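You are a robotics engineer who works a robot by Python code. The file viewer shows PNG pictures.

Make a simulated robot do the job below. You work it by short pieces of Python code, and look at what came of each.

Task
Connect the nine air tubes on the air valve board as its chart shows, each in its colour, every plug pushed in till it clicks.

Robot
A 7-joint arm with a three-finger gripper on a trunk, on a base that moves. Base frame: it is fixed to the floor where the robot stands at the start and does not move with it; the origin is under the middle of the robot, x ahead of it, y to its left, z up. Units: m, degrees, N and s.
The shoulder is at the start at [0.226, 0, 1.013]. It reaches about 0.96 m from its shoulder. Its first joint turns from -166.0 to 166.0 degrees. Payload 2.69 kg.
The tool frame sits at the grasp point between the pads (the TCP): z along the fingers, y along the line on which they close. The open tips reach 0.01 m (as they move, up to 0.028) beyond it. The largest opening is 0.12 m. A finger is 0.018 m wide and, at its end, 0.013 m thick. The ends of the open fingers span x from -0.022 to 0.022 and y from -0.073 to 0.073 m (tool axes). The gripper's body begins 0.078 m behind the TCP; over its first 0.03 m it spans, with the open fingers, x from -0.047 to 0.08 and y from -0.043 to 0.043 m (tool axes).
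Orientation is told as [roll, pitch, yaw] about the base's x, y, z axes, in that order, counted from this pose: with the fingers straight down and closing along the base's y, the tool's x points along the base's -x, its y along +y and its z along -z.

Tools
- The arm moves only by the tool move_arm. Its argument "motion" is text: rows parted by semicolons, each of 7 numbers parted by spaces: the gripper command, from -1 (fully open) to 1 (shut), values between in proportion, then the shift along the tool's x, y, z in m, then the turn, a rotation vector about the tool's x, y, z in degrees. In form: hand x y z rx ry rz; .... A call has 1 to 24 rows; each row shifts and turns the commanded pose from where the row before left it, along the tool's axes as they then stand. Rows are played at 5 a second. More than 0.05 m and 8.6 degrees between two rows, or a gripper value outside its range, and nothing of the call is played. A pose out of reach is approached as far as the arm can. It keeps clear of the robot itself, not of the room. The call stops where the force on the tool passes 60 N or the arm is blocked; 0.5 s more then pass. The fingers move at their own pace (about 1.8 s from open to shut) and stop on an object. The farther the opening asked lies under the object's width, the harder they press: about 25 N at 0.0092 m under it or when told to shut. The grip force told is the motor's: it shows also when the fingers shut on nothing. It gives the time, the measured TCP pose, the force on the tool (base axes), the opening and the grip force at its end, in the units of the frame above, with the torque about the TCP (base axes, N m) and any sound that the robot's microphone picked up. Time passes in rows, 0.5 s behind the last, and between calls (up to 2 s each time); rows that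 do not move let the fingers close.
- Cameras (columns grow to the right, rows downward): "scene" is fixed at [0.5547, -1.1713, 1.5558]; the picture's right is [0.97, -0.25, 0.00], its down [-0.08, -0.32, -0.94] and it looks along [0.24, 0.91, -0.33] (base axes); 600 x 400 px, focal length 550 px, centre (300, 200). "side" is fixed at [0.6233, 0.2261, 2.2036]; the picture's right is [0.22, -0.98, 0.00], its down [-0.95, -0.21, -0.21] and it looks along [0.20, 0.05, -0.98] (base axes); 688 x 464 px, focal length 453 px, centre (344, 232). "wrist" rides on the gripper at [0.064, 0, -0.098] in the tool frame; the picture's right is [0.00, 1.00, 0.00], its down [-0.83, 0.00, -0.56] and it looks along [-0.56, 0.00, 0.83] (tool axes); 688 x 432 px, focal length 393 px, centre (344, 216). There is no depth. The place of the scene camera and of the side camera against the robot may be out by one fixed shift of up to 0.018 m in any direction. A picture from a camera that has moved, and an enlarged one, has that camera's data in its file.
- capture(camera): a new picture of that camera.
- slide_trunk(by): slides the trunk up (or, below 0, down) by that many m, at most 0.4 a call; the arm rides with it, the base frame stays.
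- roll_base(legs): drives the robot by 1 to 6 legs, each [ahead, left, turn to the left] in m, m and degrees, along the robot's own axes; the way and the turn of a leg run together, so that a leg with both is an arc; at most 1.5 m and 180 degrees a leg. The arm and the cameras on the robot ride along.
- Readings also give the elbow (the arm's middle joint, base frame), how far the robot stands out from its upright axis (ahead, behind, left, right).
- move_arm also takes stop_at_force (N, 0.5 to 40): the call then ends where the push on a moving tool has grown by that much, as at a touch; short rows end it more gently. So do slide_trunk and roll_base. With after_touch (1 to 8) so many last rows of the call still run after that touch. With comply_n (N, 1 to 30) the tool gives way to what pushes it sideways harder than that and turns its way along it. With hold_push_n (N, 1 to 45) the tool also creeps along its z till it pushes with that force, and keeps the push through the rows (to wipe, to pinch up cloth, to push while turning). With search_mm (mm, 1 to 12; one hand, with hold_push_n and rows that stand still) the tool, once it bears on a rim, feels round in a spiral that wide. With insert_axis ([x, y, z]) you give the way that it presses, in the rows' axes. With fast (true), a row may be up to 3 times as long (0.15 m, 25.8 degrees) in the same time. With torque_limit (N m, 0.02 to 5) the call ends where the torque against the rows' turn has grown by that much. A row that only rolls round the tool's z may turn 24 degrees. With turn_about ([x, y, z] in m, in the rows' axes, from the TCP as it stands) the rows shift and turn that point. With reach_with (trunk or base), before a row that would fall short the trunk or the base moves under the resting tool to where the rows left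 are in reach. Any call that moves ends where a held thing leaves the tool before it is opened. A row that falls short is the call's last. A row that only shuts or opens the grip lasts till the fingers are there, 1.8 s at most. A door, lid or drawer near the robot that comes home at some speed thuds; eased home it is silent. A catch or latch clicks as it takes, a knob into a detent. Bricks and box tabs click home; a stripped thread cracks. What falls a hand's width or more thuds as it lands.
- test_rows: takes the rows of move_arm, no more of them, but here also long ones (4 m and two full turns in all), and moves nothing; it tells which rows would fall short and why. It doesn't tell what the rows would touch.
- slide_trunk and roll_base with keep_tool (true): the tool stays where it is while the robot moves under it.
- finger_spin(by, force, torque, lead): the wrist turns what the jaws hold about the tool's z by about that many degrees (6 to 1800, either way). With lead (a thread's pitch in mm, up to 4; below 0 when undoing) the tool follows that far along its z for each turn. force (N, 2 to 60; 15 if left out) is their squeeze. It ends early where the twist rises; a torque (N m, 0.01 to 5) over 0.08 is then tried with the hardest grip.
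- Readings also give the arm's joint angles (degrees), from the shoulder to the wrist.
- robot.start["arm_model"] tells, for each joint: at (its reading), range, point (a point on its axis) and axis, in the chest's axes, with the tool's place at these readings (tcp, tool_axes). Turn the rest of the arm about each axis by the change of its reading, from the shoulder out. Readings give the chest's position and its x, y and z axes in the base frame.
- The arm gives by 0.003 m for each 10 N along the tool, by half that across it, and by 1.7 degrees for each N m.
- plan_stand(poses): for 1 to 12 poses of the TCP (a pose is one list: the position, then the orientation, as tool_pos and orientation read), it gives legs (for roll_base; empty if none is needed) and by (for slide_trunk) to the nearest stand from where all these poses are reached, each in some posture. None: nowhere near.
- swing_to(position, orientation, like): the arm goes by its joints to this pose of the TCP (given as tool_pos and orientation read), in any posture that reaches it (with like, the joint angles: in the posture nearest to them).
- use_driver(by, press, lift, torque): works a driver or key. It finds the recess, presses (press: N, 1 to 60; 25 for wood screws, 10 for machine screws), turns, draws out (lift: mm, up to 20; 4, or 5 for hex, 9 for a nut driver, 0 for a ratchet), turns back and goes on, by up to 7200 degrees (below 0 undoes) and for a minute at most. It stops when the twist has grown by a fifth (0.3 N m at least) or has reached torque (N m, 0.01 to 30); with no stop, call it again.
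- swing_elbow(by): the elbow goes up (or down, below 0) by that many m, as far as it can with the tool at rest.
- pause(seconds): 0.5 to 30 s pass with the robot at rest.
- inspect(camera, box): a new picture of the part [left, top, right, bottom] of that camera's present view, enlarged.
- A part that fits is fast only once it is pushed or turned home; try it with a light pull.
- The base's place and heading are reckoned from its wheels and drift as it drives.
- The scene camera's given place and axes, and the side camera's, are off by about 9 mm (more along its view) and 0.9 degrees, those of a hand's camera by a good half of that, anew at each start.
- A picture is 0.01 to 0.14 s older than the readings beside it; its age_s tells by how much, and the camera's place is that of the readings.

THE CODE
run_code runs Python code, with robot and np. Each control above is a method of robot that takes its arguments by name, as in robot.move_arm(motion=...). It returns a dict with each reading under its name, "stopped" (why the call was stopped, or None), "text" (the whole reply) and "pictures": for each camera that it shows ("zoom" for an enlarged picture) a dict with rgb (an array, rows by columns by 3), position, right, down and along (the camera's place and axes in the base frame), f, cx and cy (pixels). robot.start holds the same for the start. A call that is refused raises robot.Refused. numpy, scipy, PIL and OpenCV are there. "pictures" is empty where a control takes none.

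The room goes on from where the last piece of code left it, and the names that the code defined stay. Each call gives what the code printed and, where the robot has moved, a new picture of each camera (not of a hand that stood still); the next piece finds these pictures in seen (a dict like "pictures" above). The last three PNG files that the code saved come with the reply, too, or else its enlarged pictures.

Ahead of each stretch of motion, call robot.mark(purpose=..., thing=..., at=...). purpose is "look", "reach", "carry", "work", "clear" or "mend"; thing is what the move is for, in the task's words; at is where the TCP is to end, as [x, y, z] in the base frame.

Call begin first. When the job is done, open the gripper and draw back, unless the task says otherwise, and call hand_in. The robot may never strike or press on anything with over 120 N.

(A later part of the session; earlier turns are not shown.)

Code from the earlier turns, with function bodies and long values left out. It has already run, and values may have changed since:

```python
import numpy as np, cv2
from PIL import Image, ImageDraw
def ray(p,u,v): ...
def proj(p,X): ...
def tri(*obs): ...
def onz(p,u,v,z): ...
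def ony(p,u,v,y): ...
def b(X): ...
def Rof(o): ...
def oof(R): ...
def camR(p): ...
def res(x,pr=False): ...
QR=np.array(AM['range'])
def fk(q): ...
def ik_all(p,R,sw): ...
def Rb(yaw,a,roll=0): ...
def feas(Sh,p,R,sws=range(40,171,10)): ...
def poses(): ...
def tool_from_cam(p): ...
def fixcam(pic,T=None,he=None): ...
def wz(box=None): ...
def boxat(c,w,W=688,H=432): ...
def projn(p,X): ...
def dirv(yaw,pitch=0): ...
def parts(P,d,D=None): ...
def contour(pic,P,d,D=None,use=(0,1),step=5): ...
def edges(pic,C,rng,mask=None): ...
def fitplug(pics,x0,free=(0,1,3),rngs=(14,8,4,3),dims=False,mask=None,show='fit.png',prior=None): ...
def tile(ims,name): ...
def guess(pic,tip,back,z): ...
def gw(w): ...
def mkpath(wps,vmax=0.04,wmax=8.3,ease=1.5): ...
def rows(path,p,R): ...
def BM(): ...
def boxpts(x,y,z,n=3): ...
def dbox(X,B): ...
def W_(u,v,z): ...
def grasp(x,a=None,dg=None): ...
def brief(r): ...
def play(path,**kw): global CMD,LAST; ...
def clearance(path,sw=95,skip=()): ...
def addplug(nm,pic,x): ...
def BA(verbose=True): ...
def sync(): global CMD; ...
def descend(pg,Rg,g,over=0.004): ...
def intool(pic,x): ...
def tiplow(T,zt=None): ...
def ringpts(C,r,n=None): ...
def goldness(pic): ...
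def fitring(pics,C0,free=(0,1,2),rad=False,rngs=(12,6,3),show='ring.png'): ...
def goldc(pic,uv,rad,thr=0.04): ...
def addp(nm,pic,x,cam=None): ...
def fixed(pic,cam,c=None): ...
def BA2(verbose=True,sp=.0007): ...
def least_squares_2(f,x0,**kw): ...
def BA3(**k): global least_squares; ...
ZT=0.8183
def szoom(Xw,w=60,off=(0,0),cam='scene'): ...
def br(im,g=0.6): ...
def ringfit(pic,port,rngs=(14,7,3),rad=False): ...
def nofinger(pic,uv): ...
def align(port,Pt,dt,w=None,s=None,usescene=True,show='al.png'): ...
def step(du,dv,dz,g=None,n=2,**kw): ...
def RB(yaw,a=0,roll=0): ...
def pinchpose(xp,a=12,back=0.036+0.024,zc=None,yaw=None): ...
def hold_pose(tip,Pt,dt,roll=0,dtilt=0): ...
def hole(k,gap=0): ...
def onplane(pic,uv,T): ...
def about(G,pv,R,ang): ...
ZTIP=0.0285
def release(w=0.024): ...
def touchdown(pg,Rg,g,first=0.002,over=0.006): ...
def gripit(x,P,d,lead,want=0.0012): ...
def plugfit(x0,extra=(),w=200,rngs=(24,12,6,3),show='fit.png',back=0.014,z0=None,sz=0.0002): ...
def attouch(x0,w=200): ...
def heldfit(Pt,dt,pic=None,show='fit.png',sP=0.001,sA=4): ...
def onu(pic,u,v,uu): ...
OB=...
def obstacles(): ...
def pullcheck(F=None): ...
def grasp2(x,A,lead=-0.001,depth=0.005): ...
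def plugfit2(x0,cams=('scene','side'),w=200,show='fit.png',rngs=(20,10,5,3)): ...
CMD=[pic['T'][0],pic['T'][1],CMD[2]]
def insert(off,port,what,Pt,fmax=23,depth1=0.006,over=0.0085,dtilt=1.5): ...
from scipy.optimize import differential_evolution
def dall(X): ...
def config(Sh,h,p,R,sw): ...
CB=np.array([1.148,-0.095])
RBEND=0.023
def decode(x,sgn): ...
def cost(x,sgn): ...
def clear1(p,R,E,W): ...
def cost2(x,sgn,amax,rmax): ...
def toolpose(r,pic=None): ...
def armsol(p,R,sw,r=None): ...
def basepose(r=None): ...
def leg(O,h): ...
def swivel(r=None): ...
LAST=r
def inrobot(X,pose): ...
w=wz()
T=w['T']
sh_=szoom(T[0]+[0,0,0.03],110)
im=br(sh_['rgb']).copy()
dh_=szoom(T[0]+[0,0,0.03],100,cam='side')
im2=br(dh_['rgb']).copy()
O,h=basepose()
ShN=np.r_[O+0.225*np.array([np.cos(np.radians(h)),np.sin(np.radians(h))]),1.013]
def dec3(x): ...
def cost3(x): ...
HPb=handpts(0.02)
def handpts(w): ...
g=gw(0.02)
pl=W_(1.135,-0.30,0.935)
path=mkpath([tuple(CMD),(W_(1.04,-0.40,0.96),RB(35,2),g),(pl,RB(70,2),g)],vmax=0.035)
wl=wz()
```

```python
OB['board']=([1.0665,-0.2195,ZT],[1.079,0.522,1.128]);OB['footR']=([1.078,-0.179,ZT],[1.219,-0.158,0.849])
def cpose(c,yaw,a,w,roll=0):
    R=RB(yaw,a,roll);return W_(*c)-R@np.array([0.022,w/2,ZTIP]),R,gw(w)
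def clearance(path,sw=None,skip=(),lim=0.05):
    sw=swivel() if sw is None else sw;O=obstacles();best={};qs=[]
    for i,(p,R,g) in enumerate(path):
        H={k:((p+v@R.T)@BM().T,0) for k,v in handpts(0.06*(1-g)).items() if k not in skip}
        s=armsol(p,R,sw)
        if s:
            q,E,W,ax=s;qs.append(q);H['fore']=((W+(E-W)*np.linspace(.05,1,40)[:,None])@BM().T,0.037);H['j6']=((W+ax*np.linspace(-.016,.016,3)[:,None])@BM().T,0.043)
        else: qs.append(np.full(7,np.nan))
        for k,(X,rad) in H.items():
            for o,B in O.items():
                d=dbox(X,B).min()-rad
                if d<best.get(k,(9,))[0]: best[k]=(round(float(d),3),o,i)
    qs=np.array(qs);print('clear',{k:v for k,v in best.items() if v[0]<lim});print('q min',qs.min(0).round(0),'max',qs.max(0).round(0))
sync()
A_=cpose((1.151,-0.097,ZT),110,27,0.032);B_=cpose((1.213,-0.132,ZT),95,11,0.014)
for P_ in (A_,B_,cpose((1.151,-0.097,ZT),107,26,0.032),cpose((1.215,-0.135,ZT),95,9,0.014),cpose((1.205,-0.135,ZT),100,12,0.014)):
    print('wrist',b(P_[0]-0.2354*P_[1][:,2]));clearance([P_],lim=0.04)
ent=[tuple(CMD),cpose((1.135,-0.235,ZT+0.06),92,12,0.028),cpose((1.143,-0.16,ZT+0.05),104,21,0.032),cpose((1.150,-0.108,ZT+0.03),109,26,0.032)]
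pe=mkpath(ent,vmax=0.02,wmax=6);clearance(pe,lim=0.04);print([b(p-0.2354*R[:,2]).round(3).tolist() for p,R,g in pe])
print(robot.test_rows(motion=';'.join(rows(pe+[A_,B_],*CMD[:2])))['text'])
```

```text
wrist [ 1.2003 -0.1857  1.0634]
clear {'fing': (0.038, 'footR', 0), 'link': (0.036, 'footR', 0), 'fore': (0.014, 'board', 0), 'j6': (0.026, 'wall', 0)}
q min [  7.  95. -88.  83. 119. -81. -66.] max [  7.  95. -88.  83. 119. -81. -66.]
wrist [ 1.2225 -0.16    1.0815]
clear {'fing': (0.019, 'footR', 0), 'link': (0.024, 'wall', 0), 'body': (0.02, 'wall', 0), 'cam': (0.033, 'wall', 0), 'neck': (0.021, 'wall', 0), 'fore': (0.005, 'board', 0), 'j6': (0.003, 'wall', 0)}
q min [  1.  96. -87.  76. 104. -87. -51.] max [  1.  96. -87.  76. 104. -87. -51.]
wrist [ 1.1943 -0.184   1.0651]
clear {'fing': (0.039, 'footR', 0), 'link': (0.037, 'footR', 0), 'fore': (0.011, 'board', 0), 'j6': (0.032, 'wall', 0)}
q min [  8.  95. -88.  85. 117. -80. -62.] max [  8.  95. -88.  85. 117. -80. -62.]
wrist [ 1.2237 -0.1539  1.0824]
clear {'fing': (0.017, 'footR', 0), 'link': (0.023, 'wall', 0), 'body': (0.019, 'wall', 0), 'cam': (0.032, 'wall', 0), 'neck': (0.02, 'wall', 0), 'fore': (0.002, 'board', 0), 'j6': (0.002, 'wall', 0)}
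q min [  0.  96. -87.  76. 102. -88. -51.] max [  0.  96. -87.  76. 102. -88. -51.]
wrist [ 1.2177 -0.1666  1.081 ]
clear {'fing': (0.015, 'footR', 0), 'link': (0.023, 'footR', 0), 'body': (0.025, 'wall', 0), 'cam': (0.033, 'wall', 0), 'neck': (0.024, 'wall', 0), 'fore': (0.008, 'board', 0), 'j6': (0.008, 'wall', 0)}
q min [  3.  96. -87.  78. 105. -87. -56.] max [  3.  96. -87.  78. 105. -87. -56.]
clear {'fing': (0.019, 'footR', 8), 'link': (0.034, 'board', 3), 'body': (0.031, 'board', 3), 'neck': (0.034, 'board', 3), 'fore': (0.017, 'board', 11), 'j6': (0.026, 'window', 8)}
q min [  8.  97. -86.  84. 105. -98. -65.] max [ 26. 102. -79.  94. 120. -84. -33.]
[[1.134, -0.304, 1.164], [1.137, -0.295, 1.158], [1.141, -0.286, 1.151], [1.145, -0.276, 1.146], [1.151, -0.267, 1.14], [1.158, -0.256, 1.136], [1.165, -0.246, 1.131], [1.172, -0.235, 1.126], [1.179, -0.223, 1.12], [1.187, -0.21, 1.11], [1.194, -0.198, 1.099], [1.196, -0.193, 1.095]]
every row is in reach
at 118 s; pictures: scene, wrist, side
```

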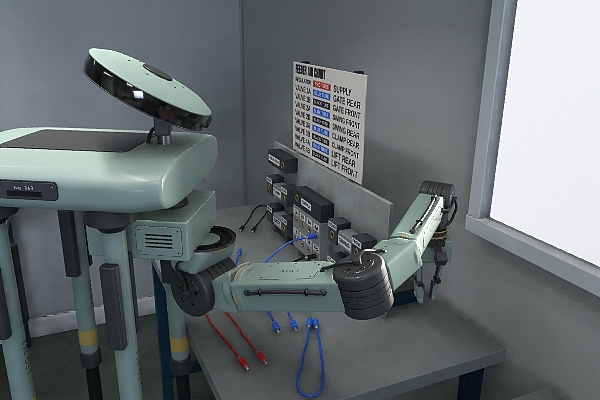

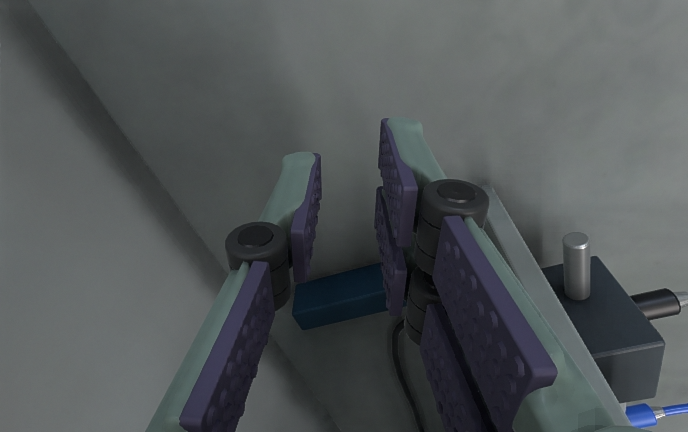

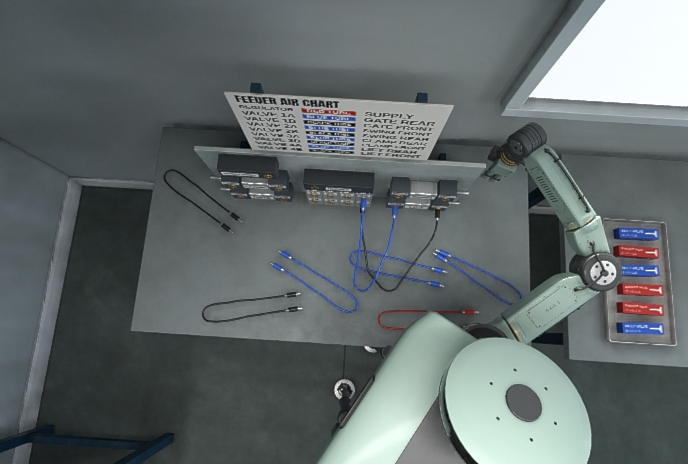

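```python
r=play(pe);print(swivel())
wl=wz();sq=szoom(W_(1.15,-0.2,1.05),140);dq=szoom(W_(1.15,-0.2,1.1),110,cam='side')
tile([br(sq['rgb'],.75),br(dq['rgb'],.75)],'b.png');Image.fromarray(br(wl['rgb'],.6)).resize((1376,864),Image.LANCZOS).save('a.png')
```

```text
t 120.7 pos [1.1638, 0.0857, 0.888] ori [-0.2, -25.6, 118.0] F [0.4, -0.7, 0.7] w 0.0315 gf 0.0 stop None
    joint angles: [6.9, 88.4, -75.9, 83.8, 109.7, -91.7, -61.0]
    joints allow a turn about the tool's z of: [250.0, -110.0]
    stops so far: 1
    meas-cmd mm [ 0.4 -2.5  4.4] deg [-0.27 -0.35 -0.14]
78.34977227356012
at 121 s; pictures: scene, wrist, side, b.png, a.png
```

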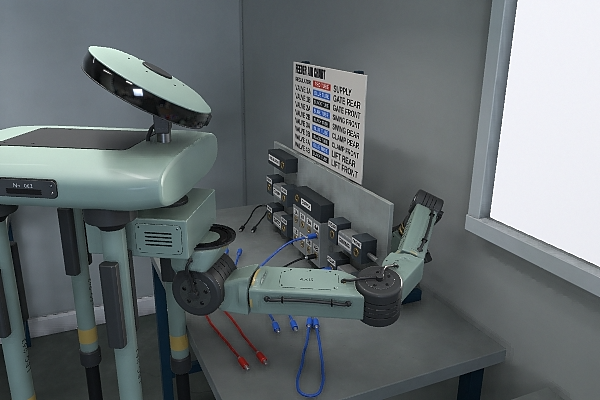

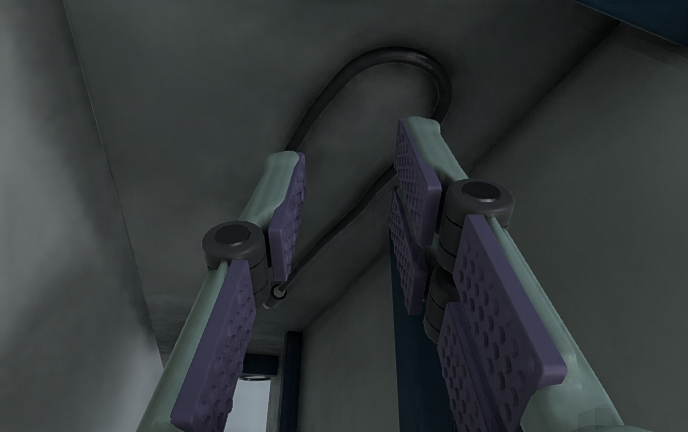

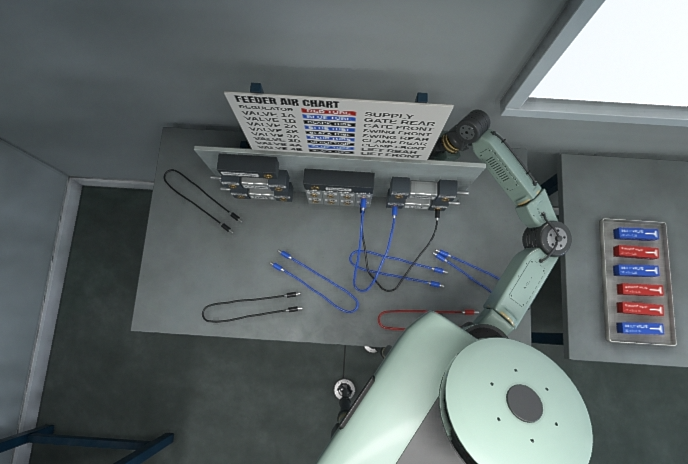

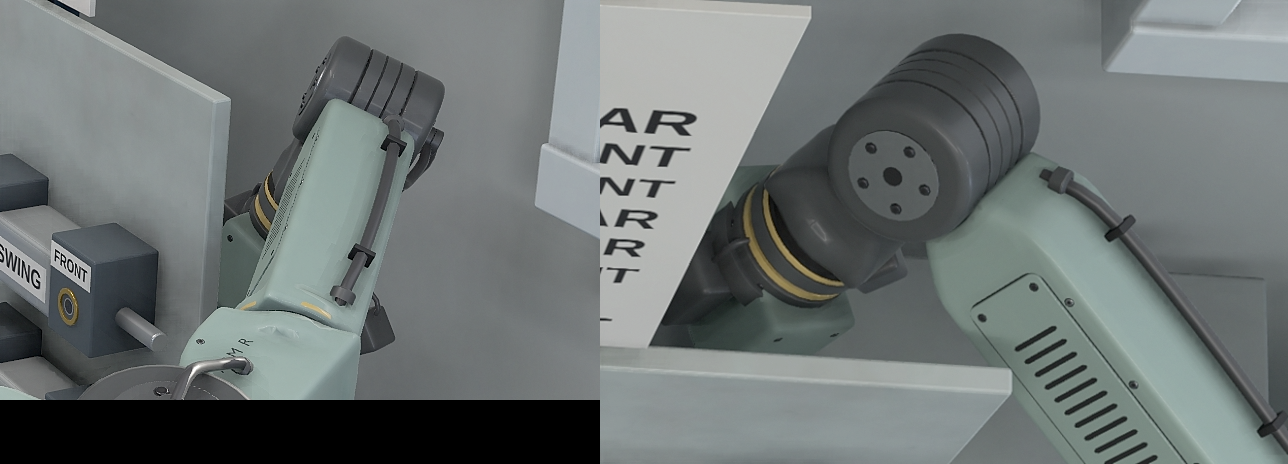

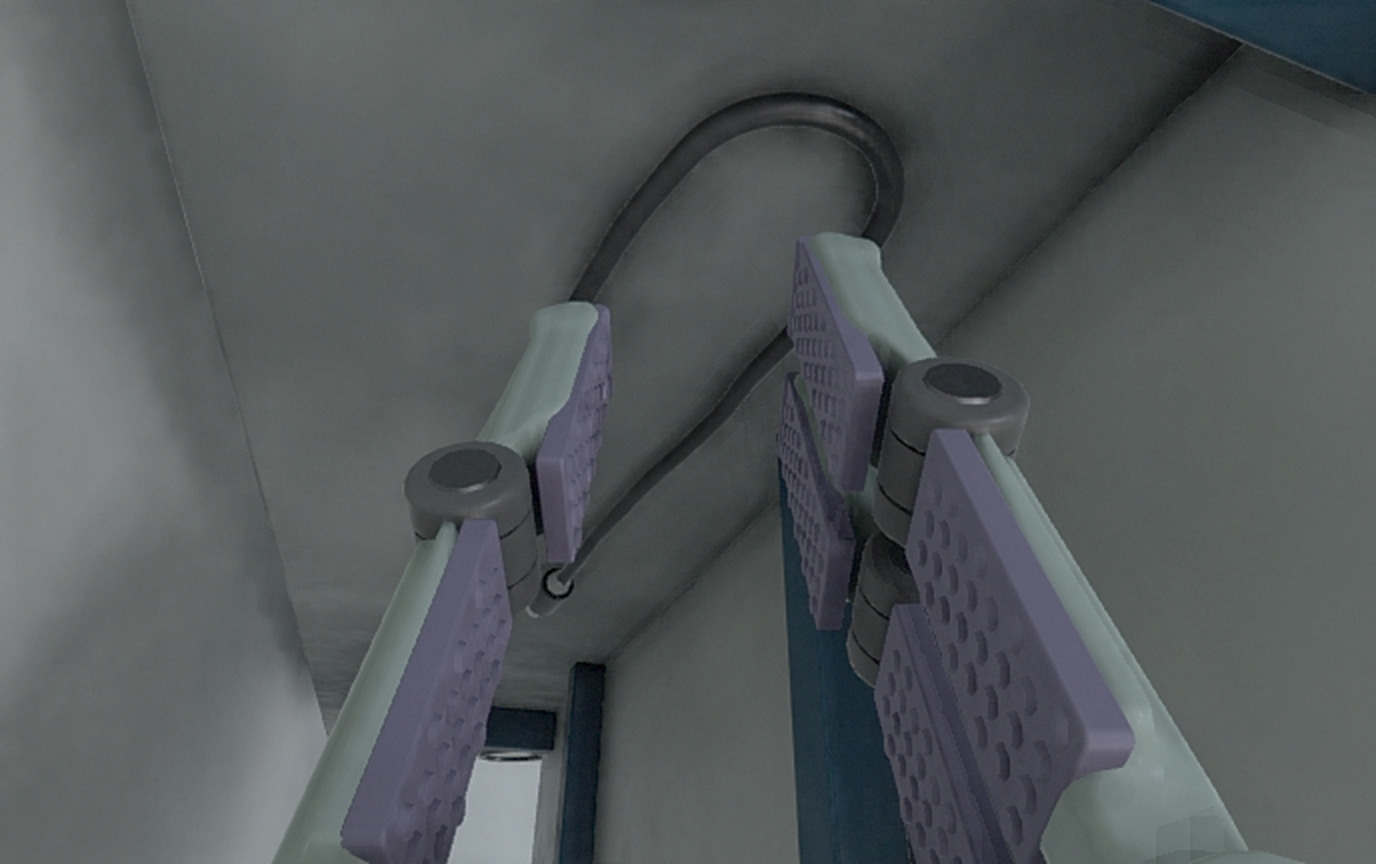

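```python
sync()
tp=[(588,292),(620,235),(665,178),(710,133),(750,113),(790,108),(830,114),(865,132),(888,165),(886,205),(872,235),(780,345),(720,412),(640,490),(570,573)]
for uv in tp: print(uv,b(onz(wl,uv[0]/2,uv[1]/2,ZT+.003))[:2])
print('plug',b(onz(wl,535/2,610/2,ZT+.0075)),'board back',b(onz(wl,1240/2,45/2,ZT)),b(onz(wl,945/2,340/2,ZT)),'table edge',b(onz(wl,128/2,0,ZT)))
print('elbow',b(np.array(LAST['elbow'])))
clearance([tuple(CMD)],lim=0.04)
for sw in (70,78,90):
    for P_ in (cpose((1.151,-0.097,ZT),110,27,0.032),cpose((1.198,-0.136,ZT),100,14,0.014)): print(sw,b(P_[0]-0.2354*P_[1][:,2]));clearance([P_],sw=sw,lim=0.03)
```

```text
(588, 292) [ 1.1733 -0.0478]
(620, 235) [ 1.1709 -0.0689]
(665, 178) [ 1.1664 -0.0875]
(710, 133) [ 1.1616 -0.1009]
(750, 113) [ 1.1562 -0.1076]
(790, 108) [ 1.1497 -0.1111]
(830, 114) [ 1.1421 -0.1125]
(865, 132) [ 1.1339 -0.1112]
(888, 165) [ 1.1256 -0.1058]
(886, 205) [ 1.1204 -0.0966]
(872, 235) [ 1.1186 -0.0879]
(780, 345) [ 1.1206 -0.0446]
(720, 412) [ 1.1234 -0.0081]
(640, 490) [1.1313 0.051 ]
(570, 573) [1.1374 0.143 ]
plug [1.1451 0.1879 0.8258] board back [ 1.0803 -0.1472  0.8183] [ 1.0785 -0.0582  0.8183] table edge [ 1.2627 -0.0904  0.8183]
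elbow [ 0.9207 -0.4136  1.015 ]
clear {'fore': (0.016, 'board', 0), 'j6': (0.031, 'wall', 0)}
q min [  7.  88. -76.  84. 110. -92. -61.] max [  7.  88. -76.  84. 110. -92. -61.]
70 [ 1.2003 -0.1857  1.0634]
clear {'fore': (0.012, 'board', 0), 'j6': (0.025, 'wall', 0)}
q min [  5.  80. -72.  83. 102. -94. -62.] max [  5.  80. -72.  83. 102. -94. -62.]
70 [ 1.2123 -0.1766  1.0797]
clear {'fing': (0.013, 'footR', 0), 'link': (0.022, 'footR', 0), 'fore': (0.01, 'board', 0), 'j6': (0.013, 'wall', 0)}
q min [  2.  82. -71.  80.  90. -99. -54.] max [  2.  82. -71.  80.  90. -99. -54.]
78 [ 1.2003 -0.1857  1.0634]
clear {'fore': (0.013, 'board', 0), 'j6': (0.025, 'wall', 0)}
q min [  6.  85. -78.  83. 108. -89. -63.] max [  6.  85. -78.  83. 108. -89. -63.]
78 [ 1.2123 -0.1766  1.0797]
clear {'fing': (0.013, 'footR', 0), 'link': (0.022, 'footR', 0), 'fore': (0.012, 'board', 0), 'j6': (0.013, 'wall', 0)}
q min [  3.  87. -77.  80.  96. -94. -55.] max [  3.  87. -77.  80.  96. -94. -55.]
90 [ 1.2003 -0.1857  1.0634]
clear {'fore': (0.014, 'board', 0), 'j6': (0.026, 'wall', 0)}
q min [  7.  93. -87.  83. 118. -82. -66.] max [  7.  93. -87.  83. 118. -82. -66.]
90 [ 1.2123 -0.1766  1.0797]
clear {'fing': (0.013, 'footR', 0), 'link': (0.022, 'footR', 0), 'fore': (0.012, 'board', 0), 'j6': (0.014, 'wall', 0)}
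q min [  4.  95. -86.  80. 105. -87. -56.] max [  4.  95. -86.  80. 105. -87. -56.]
at 121 s; pictures: none, as the robot has not moved
```

```python
pA,RA,gA=cpose((1.153,-0.093,ZT),110,27,0.032)
r=touchdown(pA,RA,gA,first=0.005,over=0.007)
sync();cz=b(CMD[0]+CMD[1]@np.array([0.022,0.016,ZTIP]));print('corner at touch',cz,swivel())
wl=wz();Image.fromarray(br(wl['rgb'],.55)).save('a.png');clearance([tuple(CMD)],lim=0.03)
```

```text
t 121.8 pos [1.1653, 0.1031, 0.859] ori [0.0, -27.1, 118.8] F [0.4, -0.1, -0.8] w 0.0315 gf 0.1 stop None
    joint angles: [5.0, 85.4, -76.9, 82.4, 108.0, -90.2, -62.5]
    joints allow a turn about the tool's z of: [260.0, -110.0]
    stops so far: 1
    meas-cmd mm [ 1.3  0.  -1.2] deg [ 0.09  0.05 -0.25]
t 123.4 pos [1.1644, 0.1026, 0.8554] ori [0.0, -27.1, 118.8] F [0.1, 0.5, 0.8] w 0.0315 gf 0.0 stop stopped in row 5: the force on the tool changed by as much as was asked; the commanded pose now lies on the row's line, as far along as the tool got
    joint angles: [5.0, 85.0, -77.1, 82.4, 107.6, -90.0, -62.7]
    joints allow a turn about the tool's z of: [260.0, -110.0]
    stops so far: 1
    stopped in row 5: the force on the tool changed by as much as was asked; the commanded pose now lies on the row's line, as far along as the tool got
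corner at touch [ 1.1533 -0.0937  0.8193] 76.96863306075238
clear {'fore': (0.012, 'board', 0), 'j6': (0.023, 'wall', 0)}
q min [  5.  85. -77.  83. 108. -90. -63.] max [  5.  85. -77.  83. 108. -90. -63.]
at 123 s; pictures: scene, wrist, side, a.png
```

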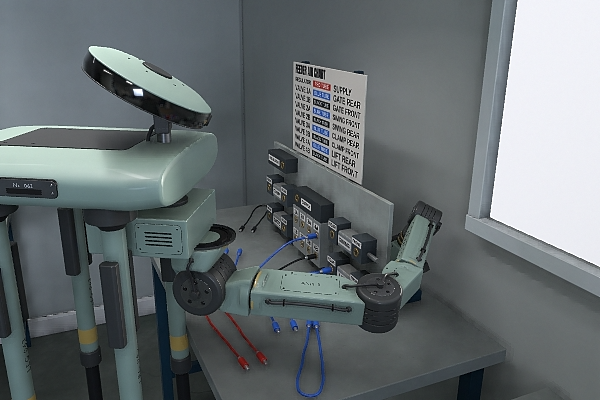

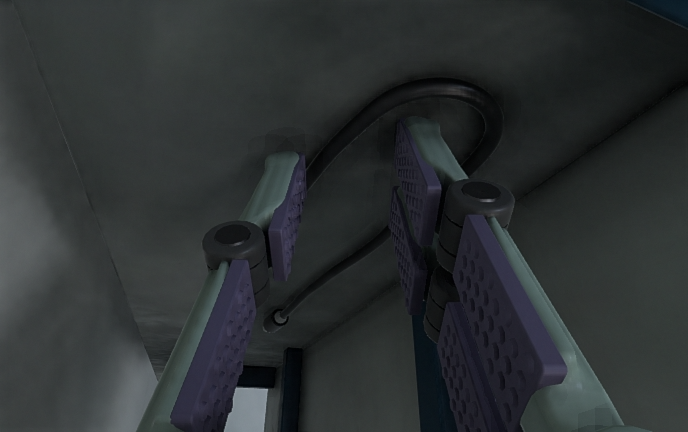

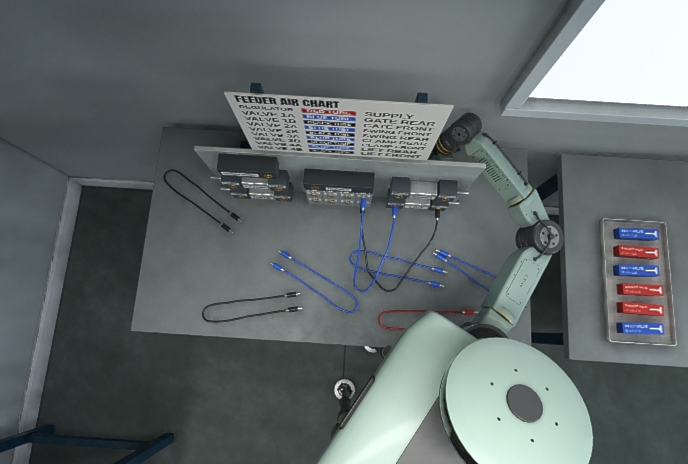

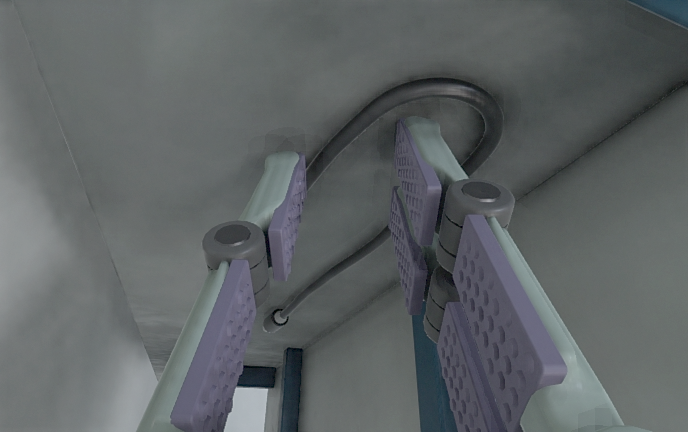

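```python
robot.mark(purpose='work',thing='slide the hidden black tube to where it can be pinched',at=list(map(float,cpose((1.196,-0.136,ZT),97,14,0.022)[0])))
z0=cz[2]+0.0005;path=[]
for t in (0.04,0.12,0.22,0.34,0.46,0.58,0.70,0.81,0.9,0.97,1.0):
    path.append(cpose((cz[0]+(1.196-cz[0])*t,cz[1]+(-0.136-cz[1])*t,z0),109.7-12.7*t,27-13*t,0.032-0.010*t**2))
clearance(path,lim=0.03);r=play(path,stop_at_force=6)
wl=wz();sq=szoom(W_(1.15,-0.2,1.05),140);dq=szoom(W_(1.15,-0.2,1.1),110,cam='side')
tile([br(sq['rgb'],.75),br(dq['rgb'],.75)],'b.png');Image.fromarray(br(wl['rgb'],.55)).save('a.png')
```

```text
clear {'fing': (0.013, 'footR', 10), 'link': (0.024, 'footR', 10), 'fore': (0.012, 'board', 10), 'j6': (0.013, 'wall', 10)}
q min [  3.  85. -77.  80.  95. -94. -62.] max [  5.  86. -76.  83. 107. -90. -52.]
t 126.3 pos [1.2088, 0.0717, 0.8531] ori [0.2, -14.0, 106.0] F [0.3, -0.1, 0.6] w 0.0223 gf 0.0 stop None
    joint angles: [3.6, 91.3, -81.7, 79.0, 101.0, -90.0, -52.3]
    joints allow a turn about the tool's z of: [230.0, -120.0]
    stops so far: 1
    meas-cmd mm [-0.3  1.   0.3] deg [-0.05  0.19 -0.  ]
at 126 s; pictures: scene, wrist, side, b.png, a.png
```

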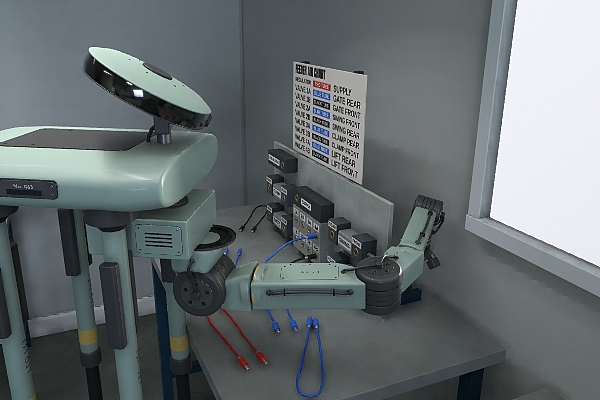

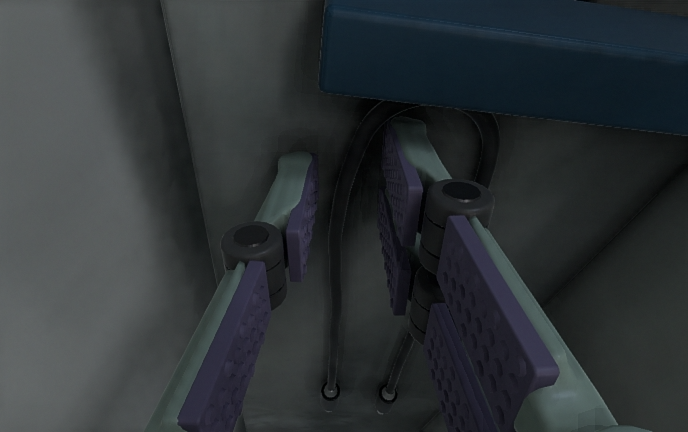

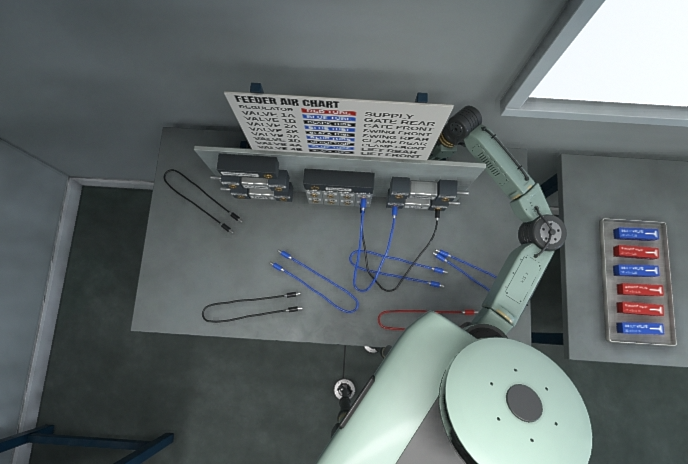

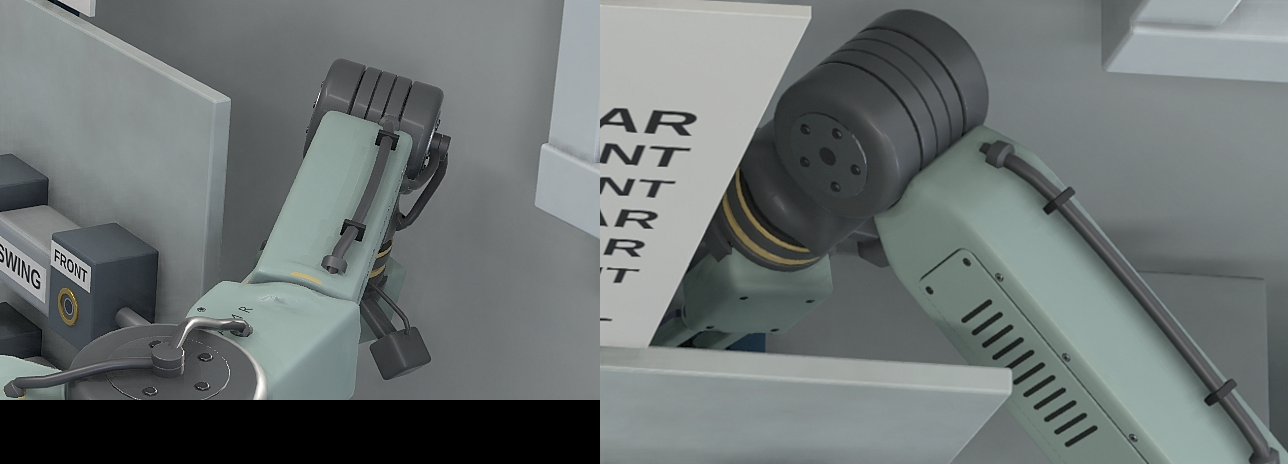

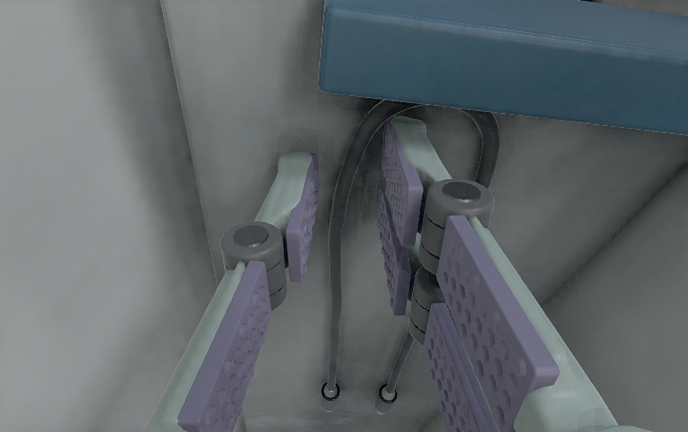

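```python
sync();p0,Rr,g=CMD
r=play([(p0+W_(0,0.001*min(i+1,3),-0.001*(i+1)),Rr,gw(0.018)) for i in range(6)],stop_at_force=3.5)
p0,Rr,g=CMD;r=play([(p0+[0,0,-0.0008],Rr,g),(p0+[0,0,-0.0008],Rr,1)])
wl=wz(boxat((350,170),300));Image.fromarray(br(wl['rgb'],.5)).save('a.png')
```

```text
t 127.7 pos [1.2088, 0.0731, 0.8521] ori [0.2, -14.0, 106.0] F [-0.6, -0.1, 0.2] w 0.0177 gf 0.6 stop stopped in row 4: the force on the tool changed by as much as was asked; the commanded pose now lies on the row's line, as far along as the tool got
    joint angles: [3.3, 91.2, -81.7, 78.8, 100.8, -90.1, -52.1]
    joints allow a turn about the tool's z of: [230.0, -120.0]
    stops so far: 1
    stopped in row 4: the force on the tool changed by as much as was asked; the commanded pose now lies on the row's line, as far along as the tool got
t 128.5 pos [1.2088, 0.0734, 0.8507] ori [0.2, -14.0, 106.0] F [-0.3, -0.5, 0.4] w 0.0031 gf 25.2 stop None
    joint angles: [3.3, 91.1, -81.7, 78.9, 100.7, -90.0, -52.1]
    joints allow a turn about the tool's z of: [230.0, -120.0]
    stops so far: 1
    meas-cmd mm [ 0.   0.3 -0.6] deg [0. 0. 0.]
at 129 s; pictures: scene, wrist, side, a.png
```

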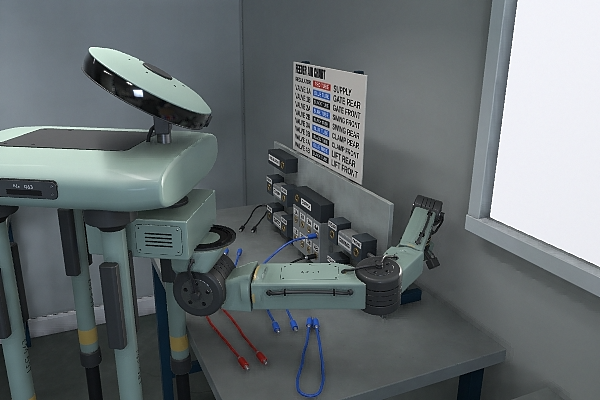

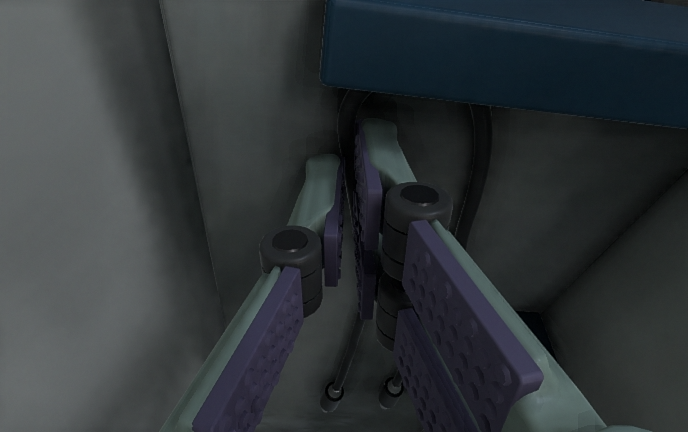

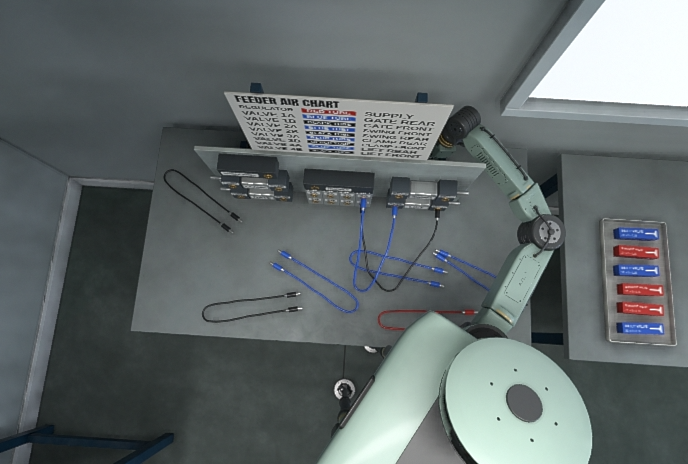

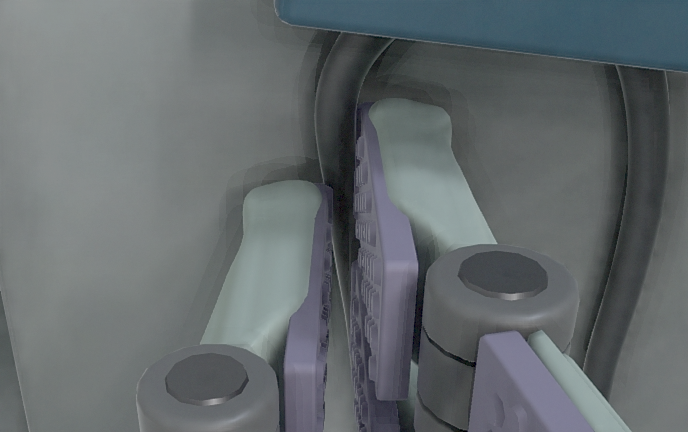

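```python
sync();p0,Rr,g=CMD
robot.mark(purpose='carry',thing='hidden black tube, over the foot and out of the gap',at=list(map(float,W_(1.14,-0.28,0.93))))
path=mkpath([tuple(CMD),(p0+W_(-0.001,0.0,0.02),Rr,1),(p0+W_(-0.008,-0.012,0.05),Rr,1)],vmax=0.012);clearance(path,lim=0.03);r=play(path)
wl=wz();Image.fromarray(br(wl['rgb'],.5)).save('a.png')
```

```text
clear {'fing': (0.017, 'footR', 0), 'link': (0.026, 'footR', 0), 'fore': (0.01, 'board', 1), 'j6': (0.012, 'wall', 0)}
q min [  3.  91. -81.  79. 101. -94. -52.] max [  5.  95. -79.  79. 104. -90. -52.]
t 130.1 pos [1.2031, 0.0614, 0.9019] ori [0.2, -14.1, 106.0] F [0.2, 0.4, 0.7] w 0.0031 gf 24.7 stop None
    joint angles: [4.7, 94.0, -77.6, 79.4, 103.1, -94.4, -51.5]
    joints allow a turn about the tool's z of: [240.0, -120.0]
    stops so far: 1
    meas-cmd mm [-0.3  0.9  1.1] deg [ 0.13  0.1  -0.12]
at 130 s; pictures: scene, wrist, side, a.png
```

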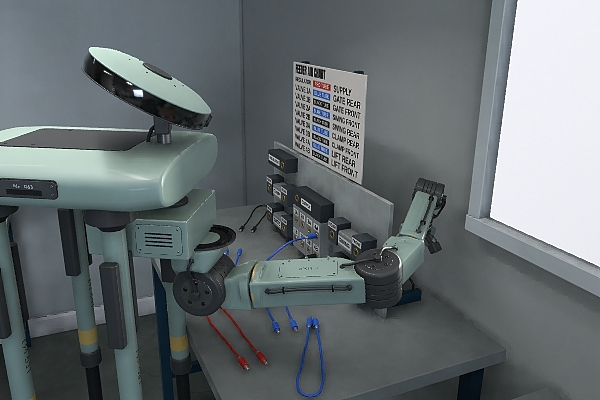

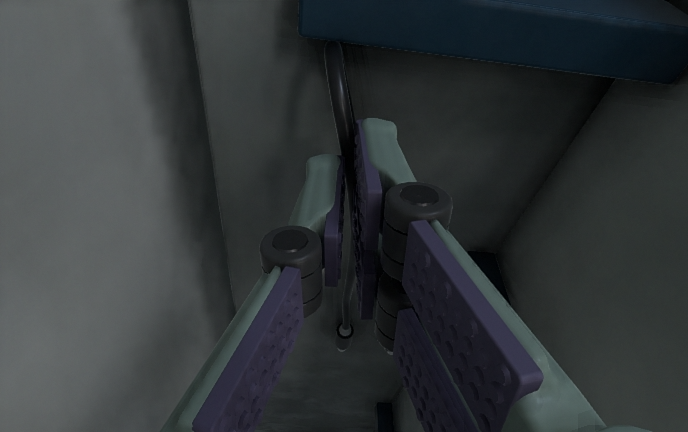

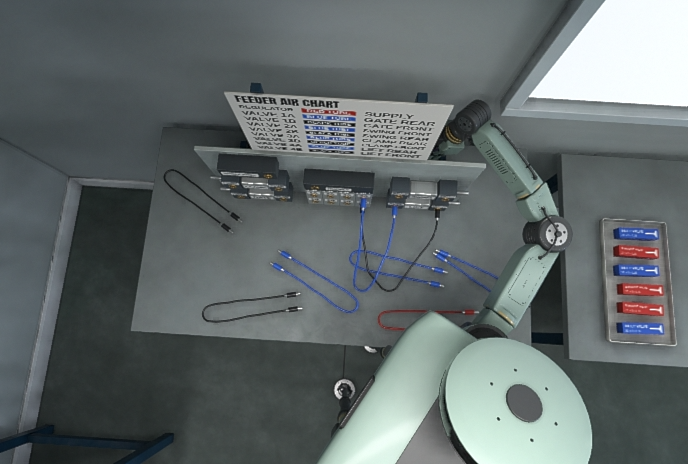

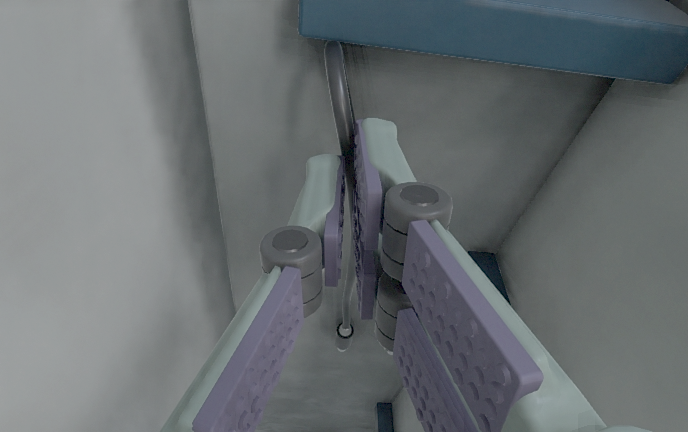

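```python
sync();p0,Rr,g=CMD;print(b(p0))
wps=[tuple(CMD),(W_(1.185,-0.14,0.955),RB(97,14),1),(W_(1.155,-0.20,0.985),RB(93,14),1),(W_(1.125,-0.30,1.0),RB(82,13),1),(W_(1.07,-0.385,1.005),RB(65,13),1)]
path=mkpath(wps,vmax=0.02);clearance(path,lim=0.04);print(robot.test_rows(motion=';'.join(rows(path,*CMD[:2])))['text'])
r=play(path)
wl=wz();Image.fromarray(br(wl['rgb'],.6)).save('a.png')
```

```text
[ 1.1972 -0.1286  0.9015]
clear {'fing': (0.03, 'footR', 0), 'link': (0.03, 'board', 9), 'body': (0.03, 'board', 9), 'cam': (0.031, 'window', 2), 'neck': (0.034, 'board', 8), 'fore': (0.013, 'board', 0), 'j6': (0.021, 'wall', 0)}
q min [   5.   94.  -77.   79.  104. -102.  -51.] max [ 44. 101. -67.  98. 113. -95. -36.]
every row is in reach
t 134.5 pos [1.1185, -0.2108, 1.0061] ori [0.1, -13.1, 74.3] F [-0.6, 0.6, 0.1] w 0.0022 gf 25.3 stop None
    joint angles: [44.8, 102.5, -68.2, 97.1, 114.4, -99.3, -37.2]
    joints allow a turn about the tool's z of: [220.0, -140.0]
    stops so far: 1
    meas-cmd mm [1.3 1.1 1.1] deg [0.12 0.07 0.27]
at 134 s; pictures: scene, wrist, side, a.png
```

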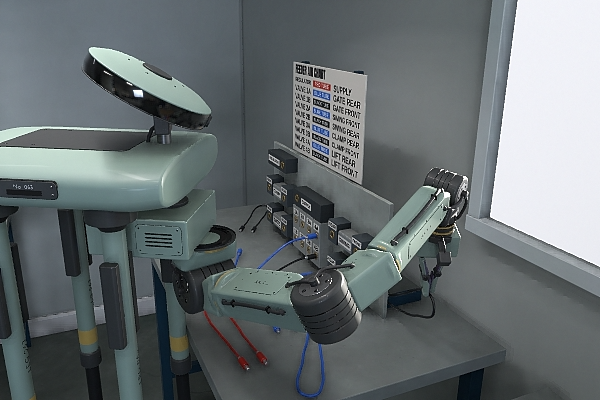

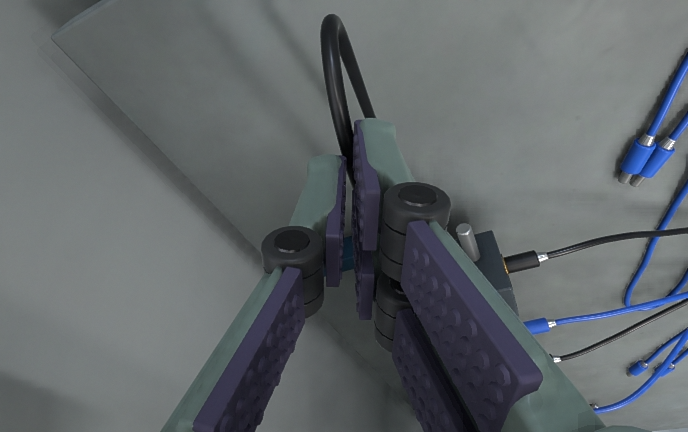

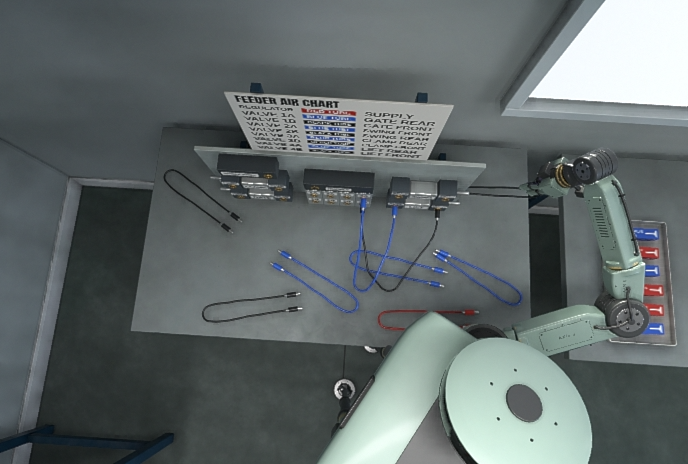

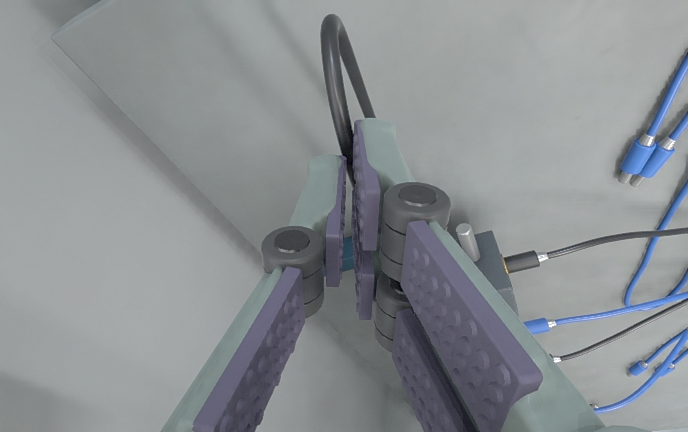

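```python
sq=szoom(W_(1.12,-0.25,0.87),100);dq=szoom(W_(1.1,-0.27,0.87),110,cam='side')
tile([br(sq['rgb'],.65),br(dq['rgb'],.75)],'b.png')
```

```text
at 134 s; pictures: b.png
```

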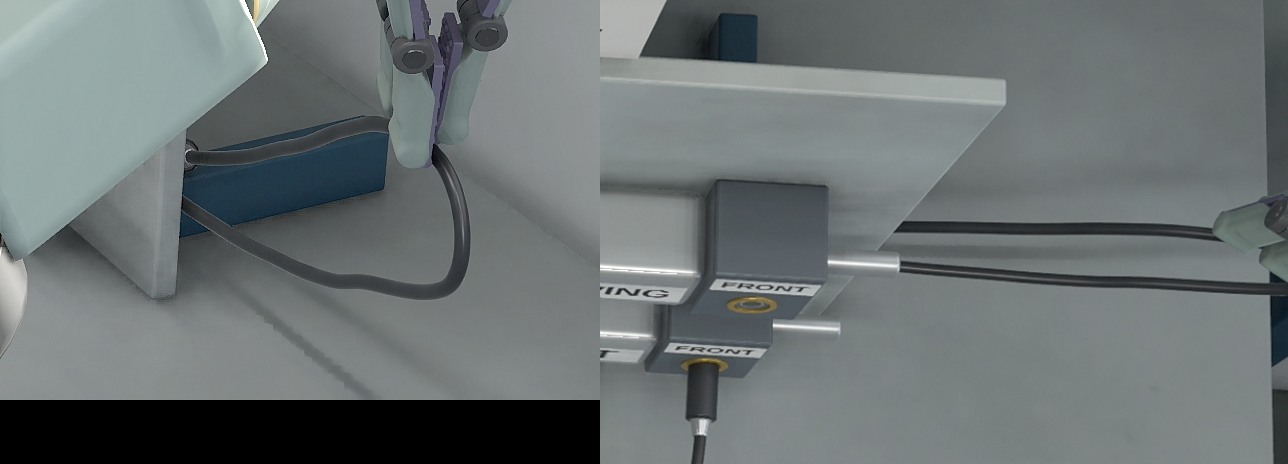

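```python
sync();p0,Rr,g=CMD
wps=[tuple(CMD),(W_(1.072,-0.47,0.997),RB(72,13),1),(W_(1.055,-0.548,0.975),RB(74,13),1),(W_(0.96,-0.505,0.955),RB(56,12),1),(W_(0.865,-0.405,0.925),RB(28,10),1)]
robot.mark(purpose='carry',thing='hidden black tube onto the free table',at=list(map(float,wps[-1][0])))
path=mkpath(wps,vmax=0.022,ease=2);clearance(path,lim=0.04);print(robot.test_rows(motion=';'.join(rows(path,*CMD[:2])))['text'])
r=play(path)
```

```text
clear {}
q min [  45.   95.  -74.   79.  111. -103.  -71.] max [ 81. 103. -64. 138. 114. -93.   0.]
every row is in reach
t 139.4 pos [0.9178, -0.2658, 0.9254] ori [-0.2, -9.8, 36.7] F [-0.5, 0.0, -0.1] w 0.0015 gf 24.5 stop None
    joint angles: [84.5, 101.7, -67.0, 137.5, 115.2, -86.4, -2.4]
    joints allow a turn about the tool's z of: [50.0, -180.0]
    stops so far: 1
    meas-cmd mm [-0.1 -1.9  0.4] deg [-0.28  0.04 -0.38]
at 139 s; pictures: scene, wrist, side
```

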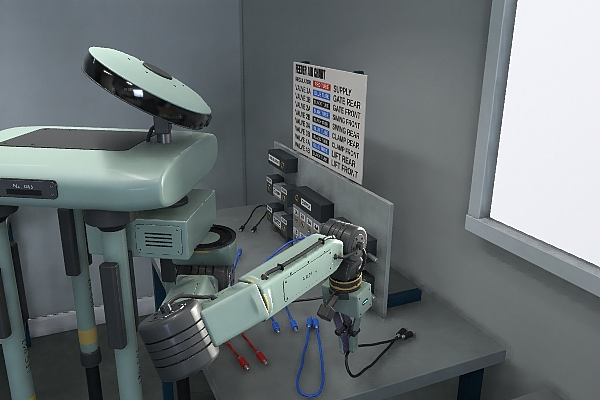

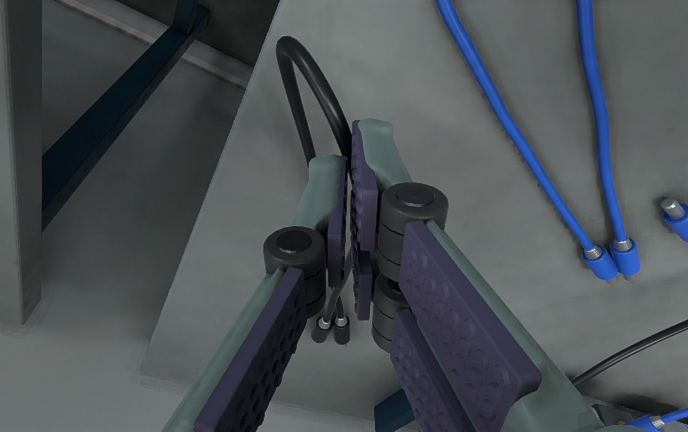

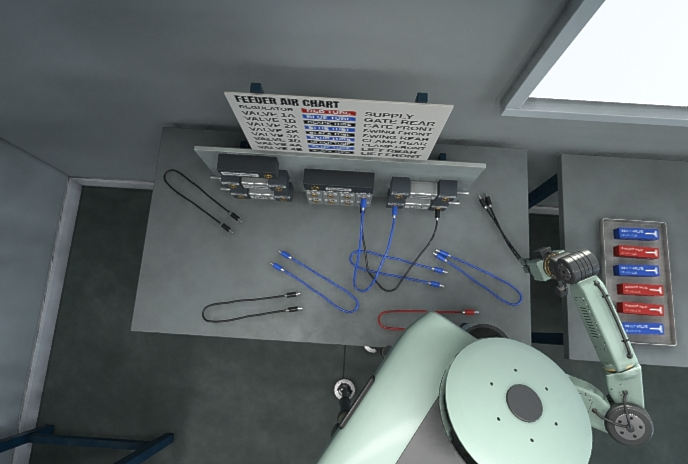

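```python
sync();p0,Rr,g=CMD
wps=[tuple(CMD),(W_(0.868,-0.395,0.897),RB(28,8),1),(W_(0.868,-0.372,0.872),RB(30,6),1),(W_(0.866,-0.352,0.856),RB(33,5),1)]
path=mkpath(wps,vmax=0.015);r=play(path)
p0,Rr,g=CMD;g=gw(0.022)
robot.mark(purpose='clear',thing='fourth black tube',at=list(map(float,p0+W_(0.02,0.02,0.09))))
r=play([(p0,Rr,g)]);r=play(mkpath([tuple(CMD),(p0+W_(0,0,0.03),Rr,g),(p0+W_(0.04,0.01,0.10),Rr,gw(.028))],vmax=0.03))
dq=szoom(W_(0.98,-0.33,0.83),120,cam='side');wl=wz()
tile([br(dq['rgb'],.75),br(wl['rgb'],.75)],'b.png')
```

```text
t 141.2 pos [0.9105, -0.2093, 0.8555] ori [0.2, -5.2, 41.9] F [0.7, 0.6, -0.6] w 0.0015 gf 25.0 stop None
    joint angles: [75.7, 103.5, -77.4, 145.2, 107.6, -80.7, 5.8]
    joints allow a turn about the tool's z of: [80.0, -180.0]
    stops so far: 1
    meas-cmd mm [-0.1  2.1 -0.5] deg [ 0.28 -0.02 -0.13]
t 142.1 pos [0.9105, -0.2093, 0.8556] ori [0.2, -5.3, 41.9] F [0.2, -0.3, 0.3] w 0.0224 gf 0.1 stop None
    mean force: [-0.09, 0.03, 0.07]
    joint angles: [75.8, 103.5, -77.4, 145.2, 107.6, -80.7, 5.8]
    joints allow a turn about the tool's z of: [80.0, -180.0]
    stops so far: 1
    meas-cmd mm [-0.1  2.1 -0.4] deg [ 0.35 -0.09 -0.13]
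t 143.9 pos [0.9492, -0.1944, 0.9567] ori [0.2, -5.1, 42.0] F [-0.1, -0.1, -0.7] w 0.0271 gf 0.1 stop None
    joint angles: [67.4, 107.3, -64.0, 133.3, 120.0, -90.7, 6.9]
    joints allow a turn about the tool's z of: [50.0, -190.0]
    stops so far: 1
    meas-cmd mm [0.7 0.9 0.7] deg [ 0.21  0.06 -0.03]
at 144 s; pictures: scene, wrist, side, b.png
```

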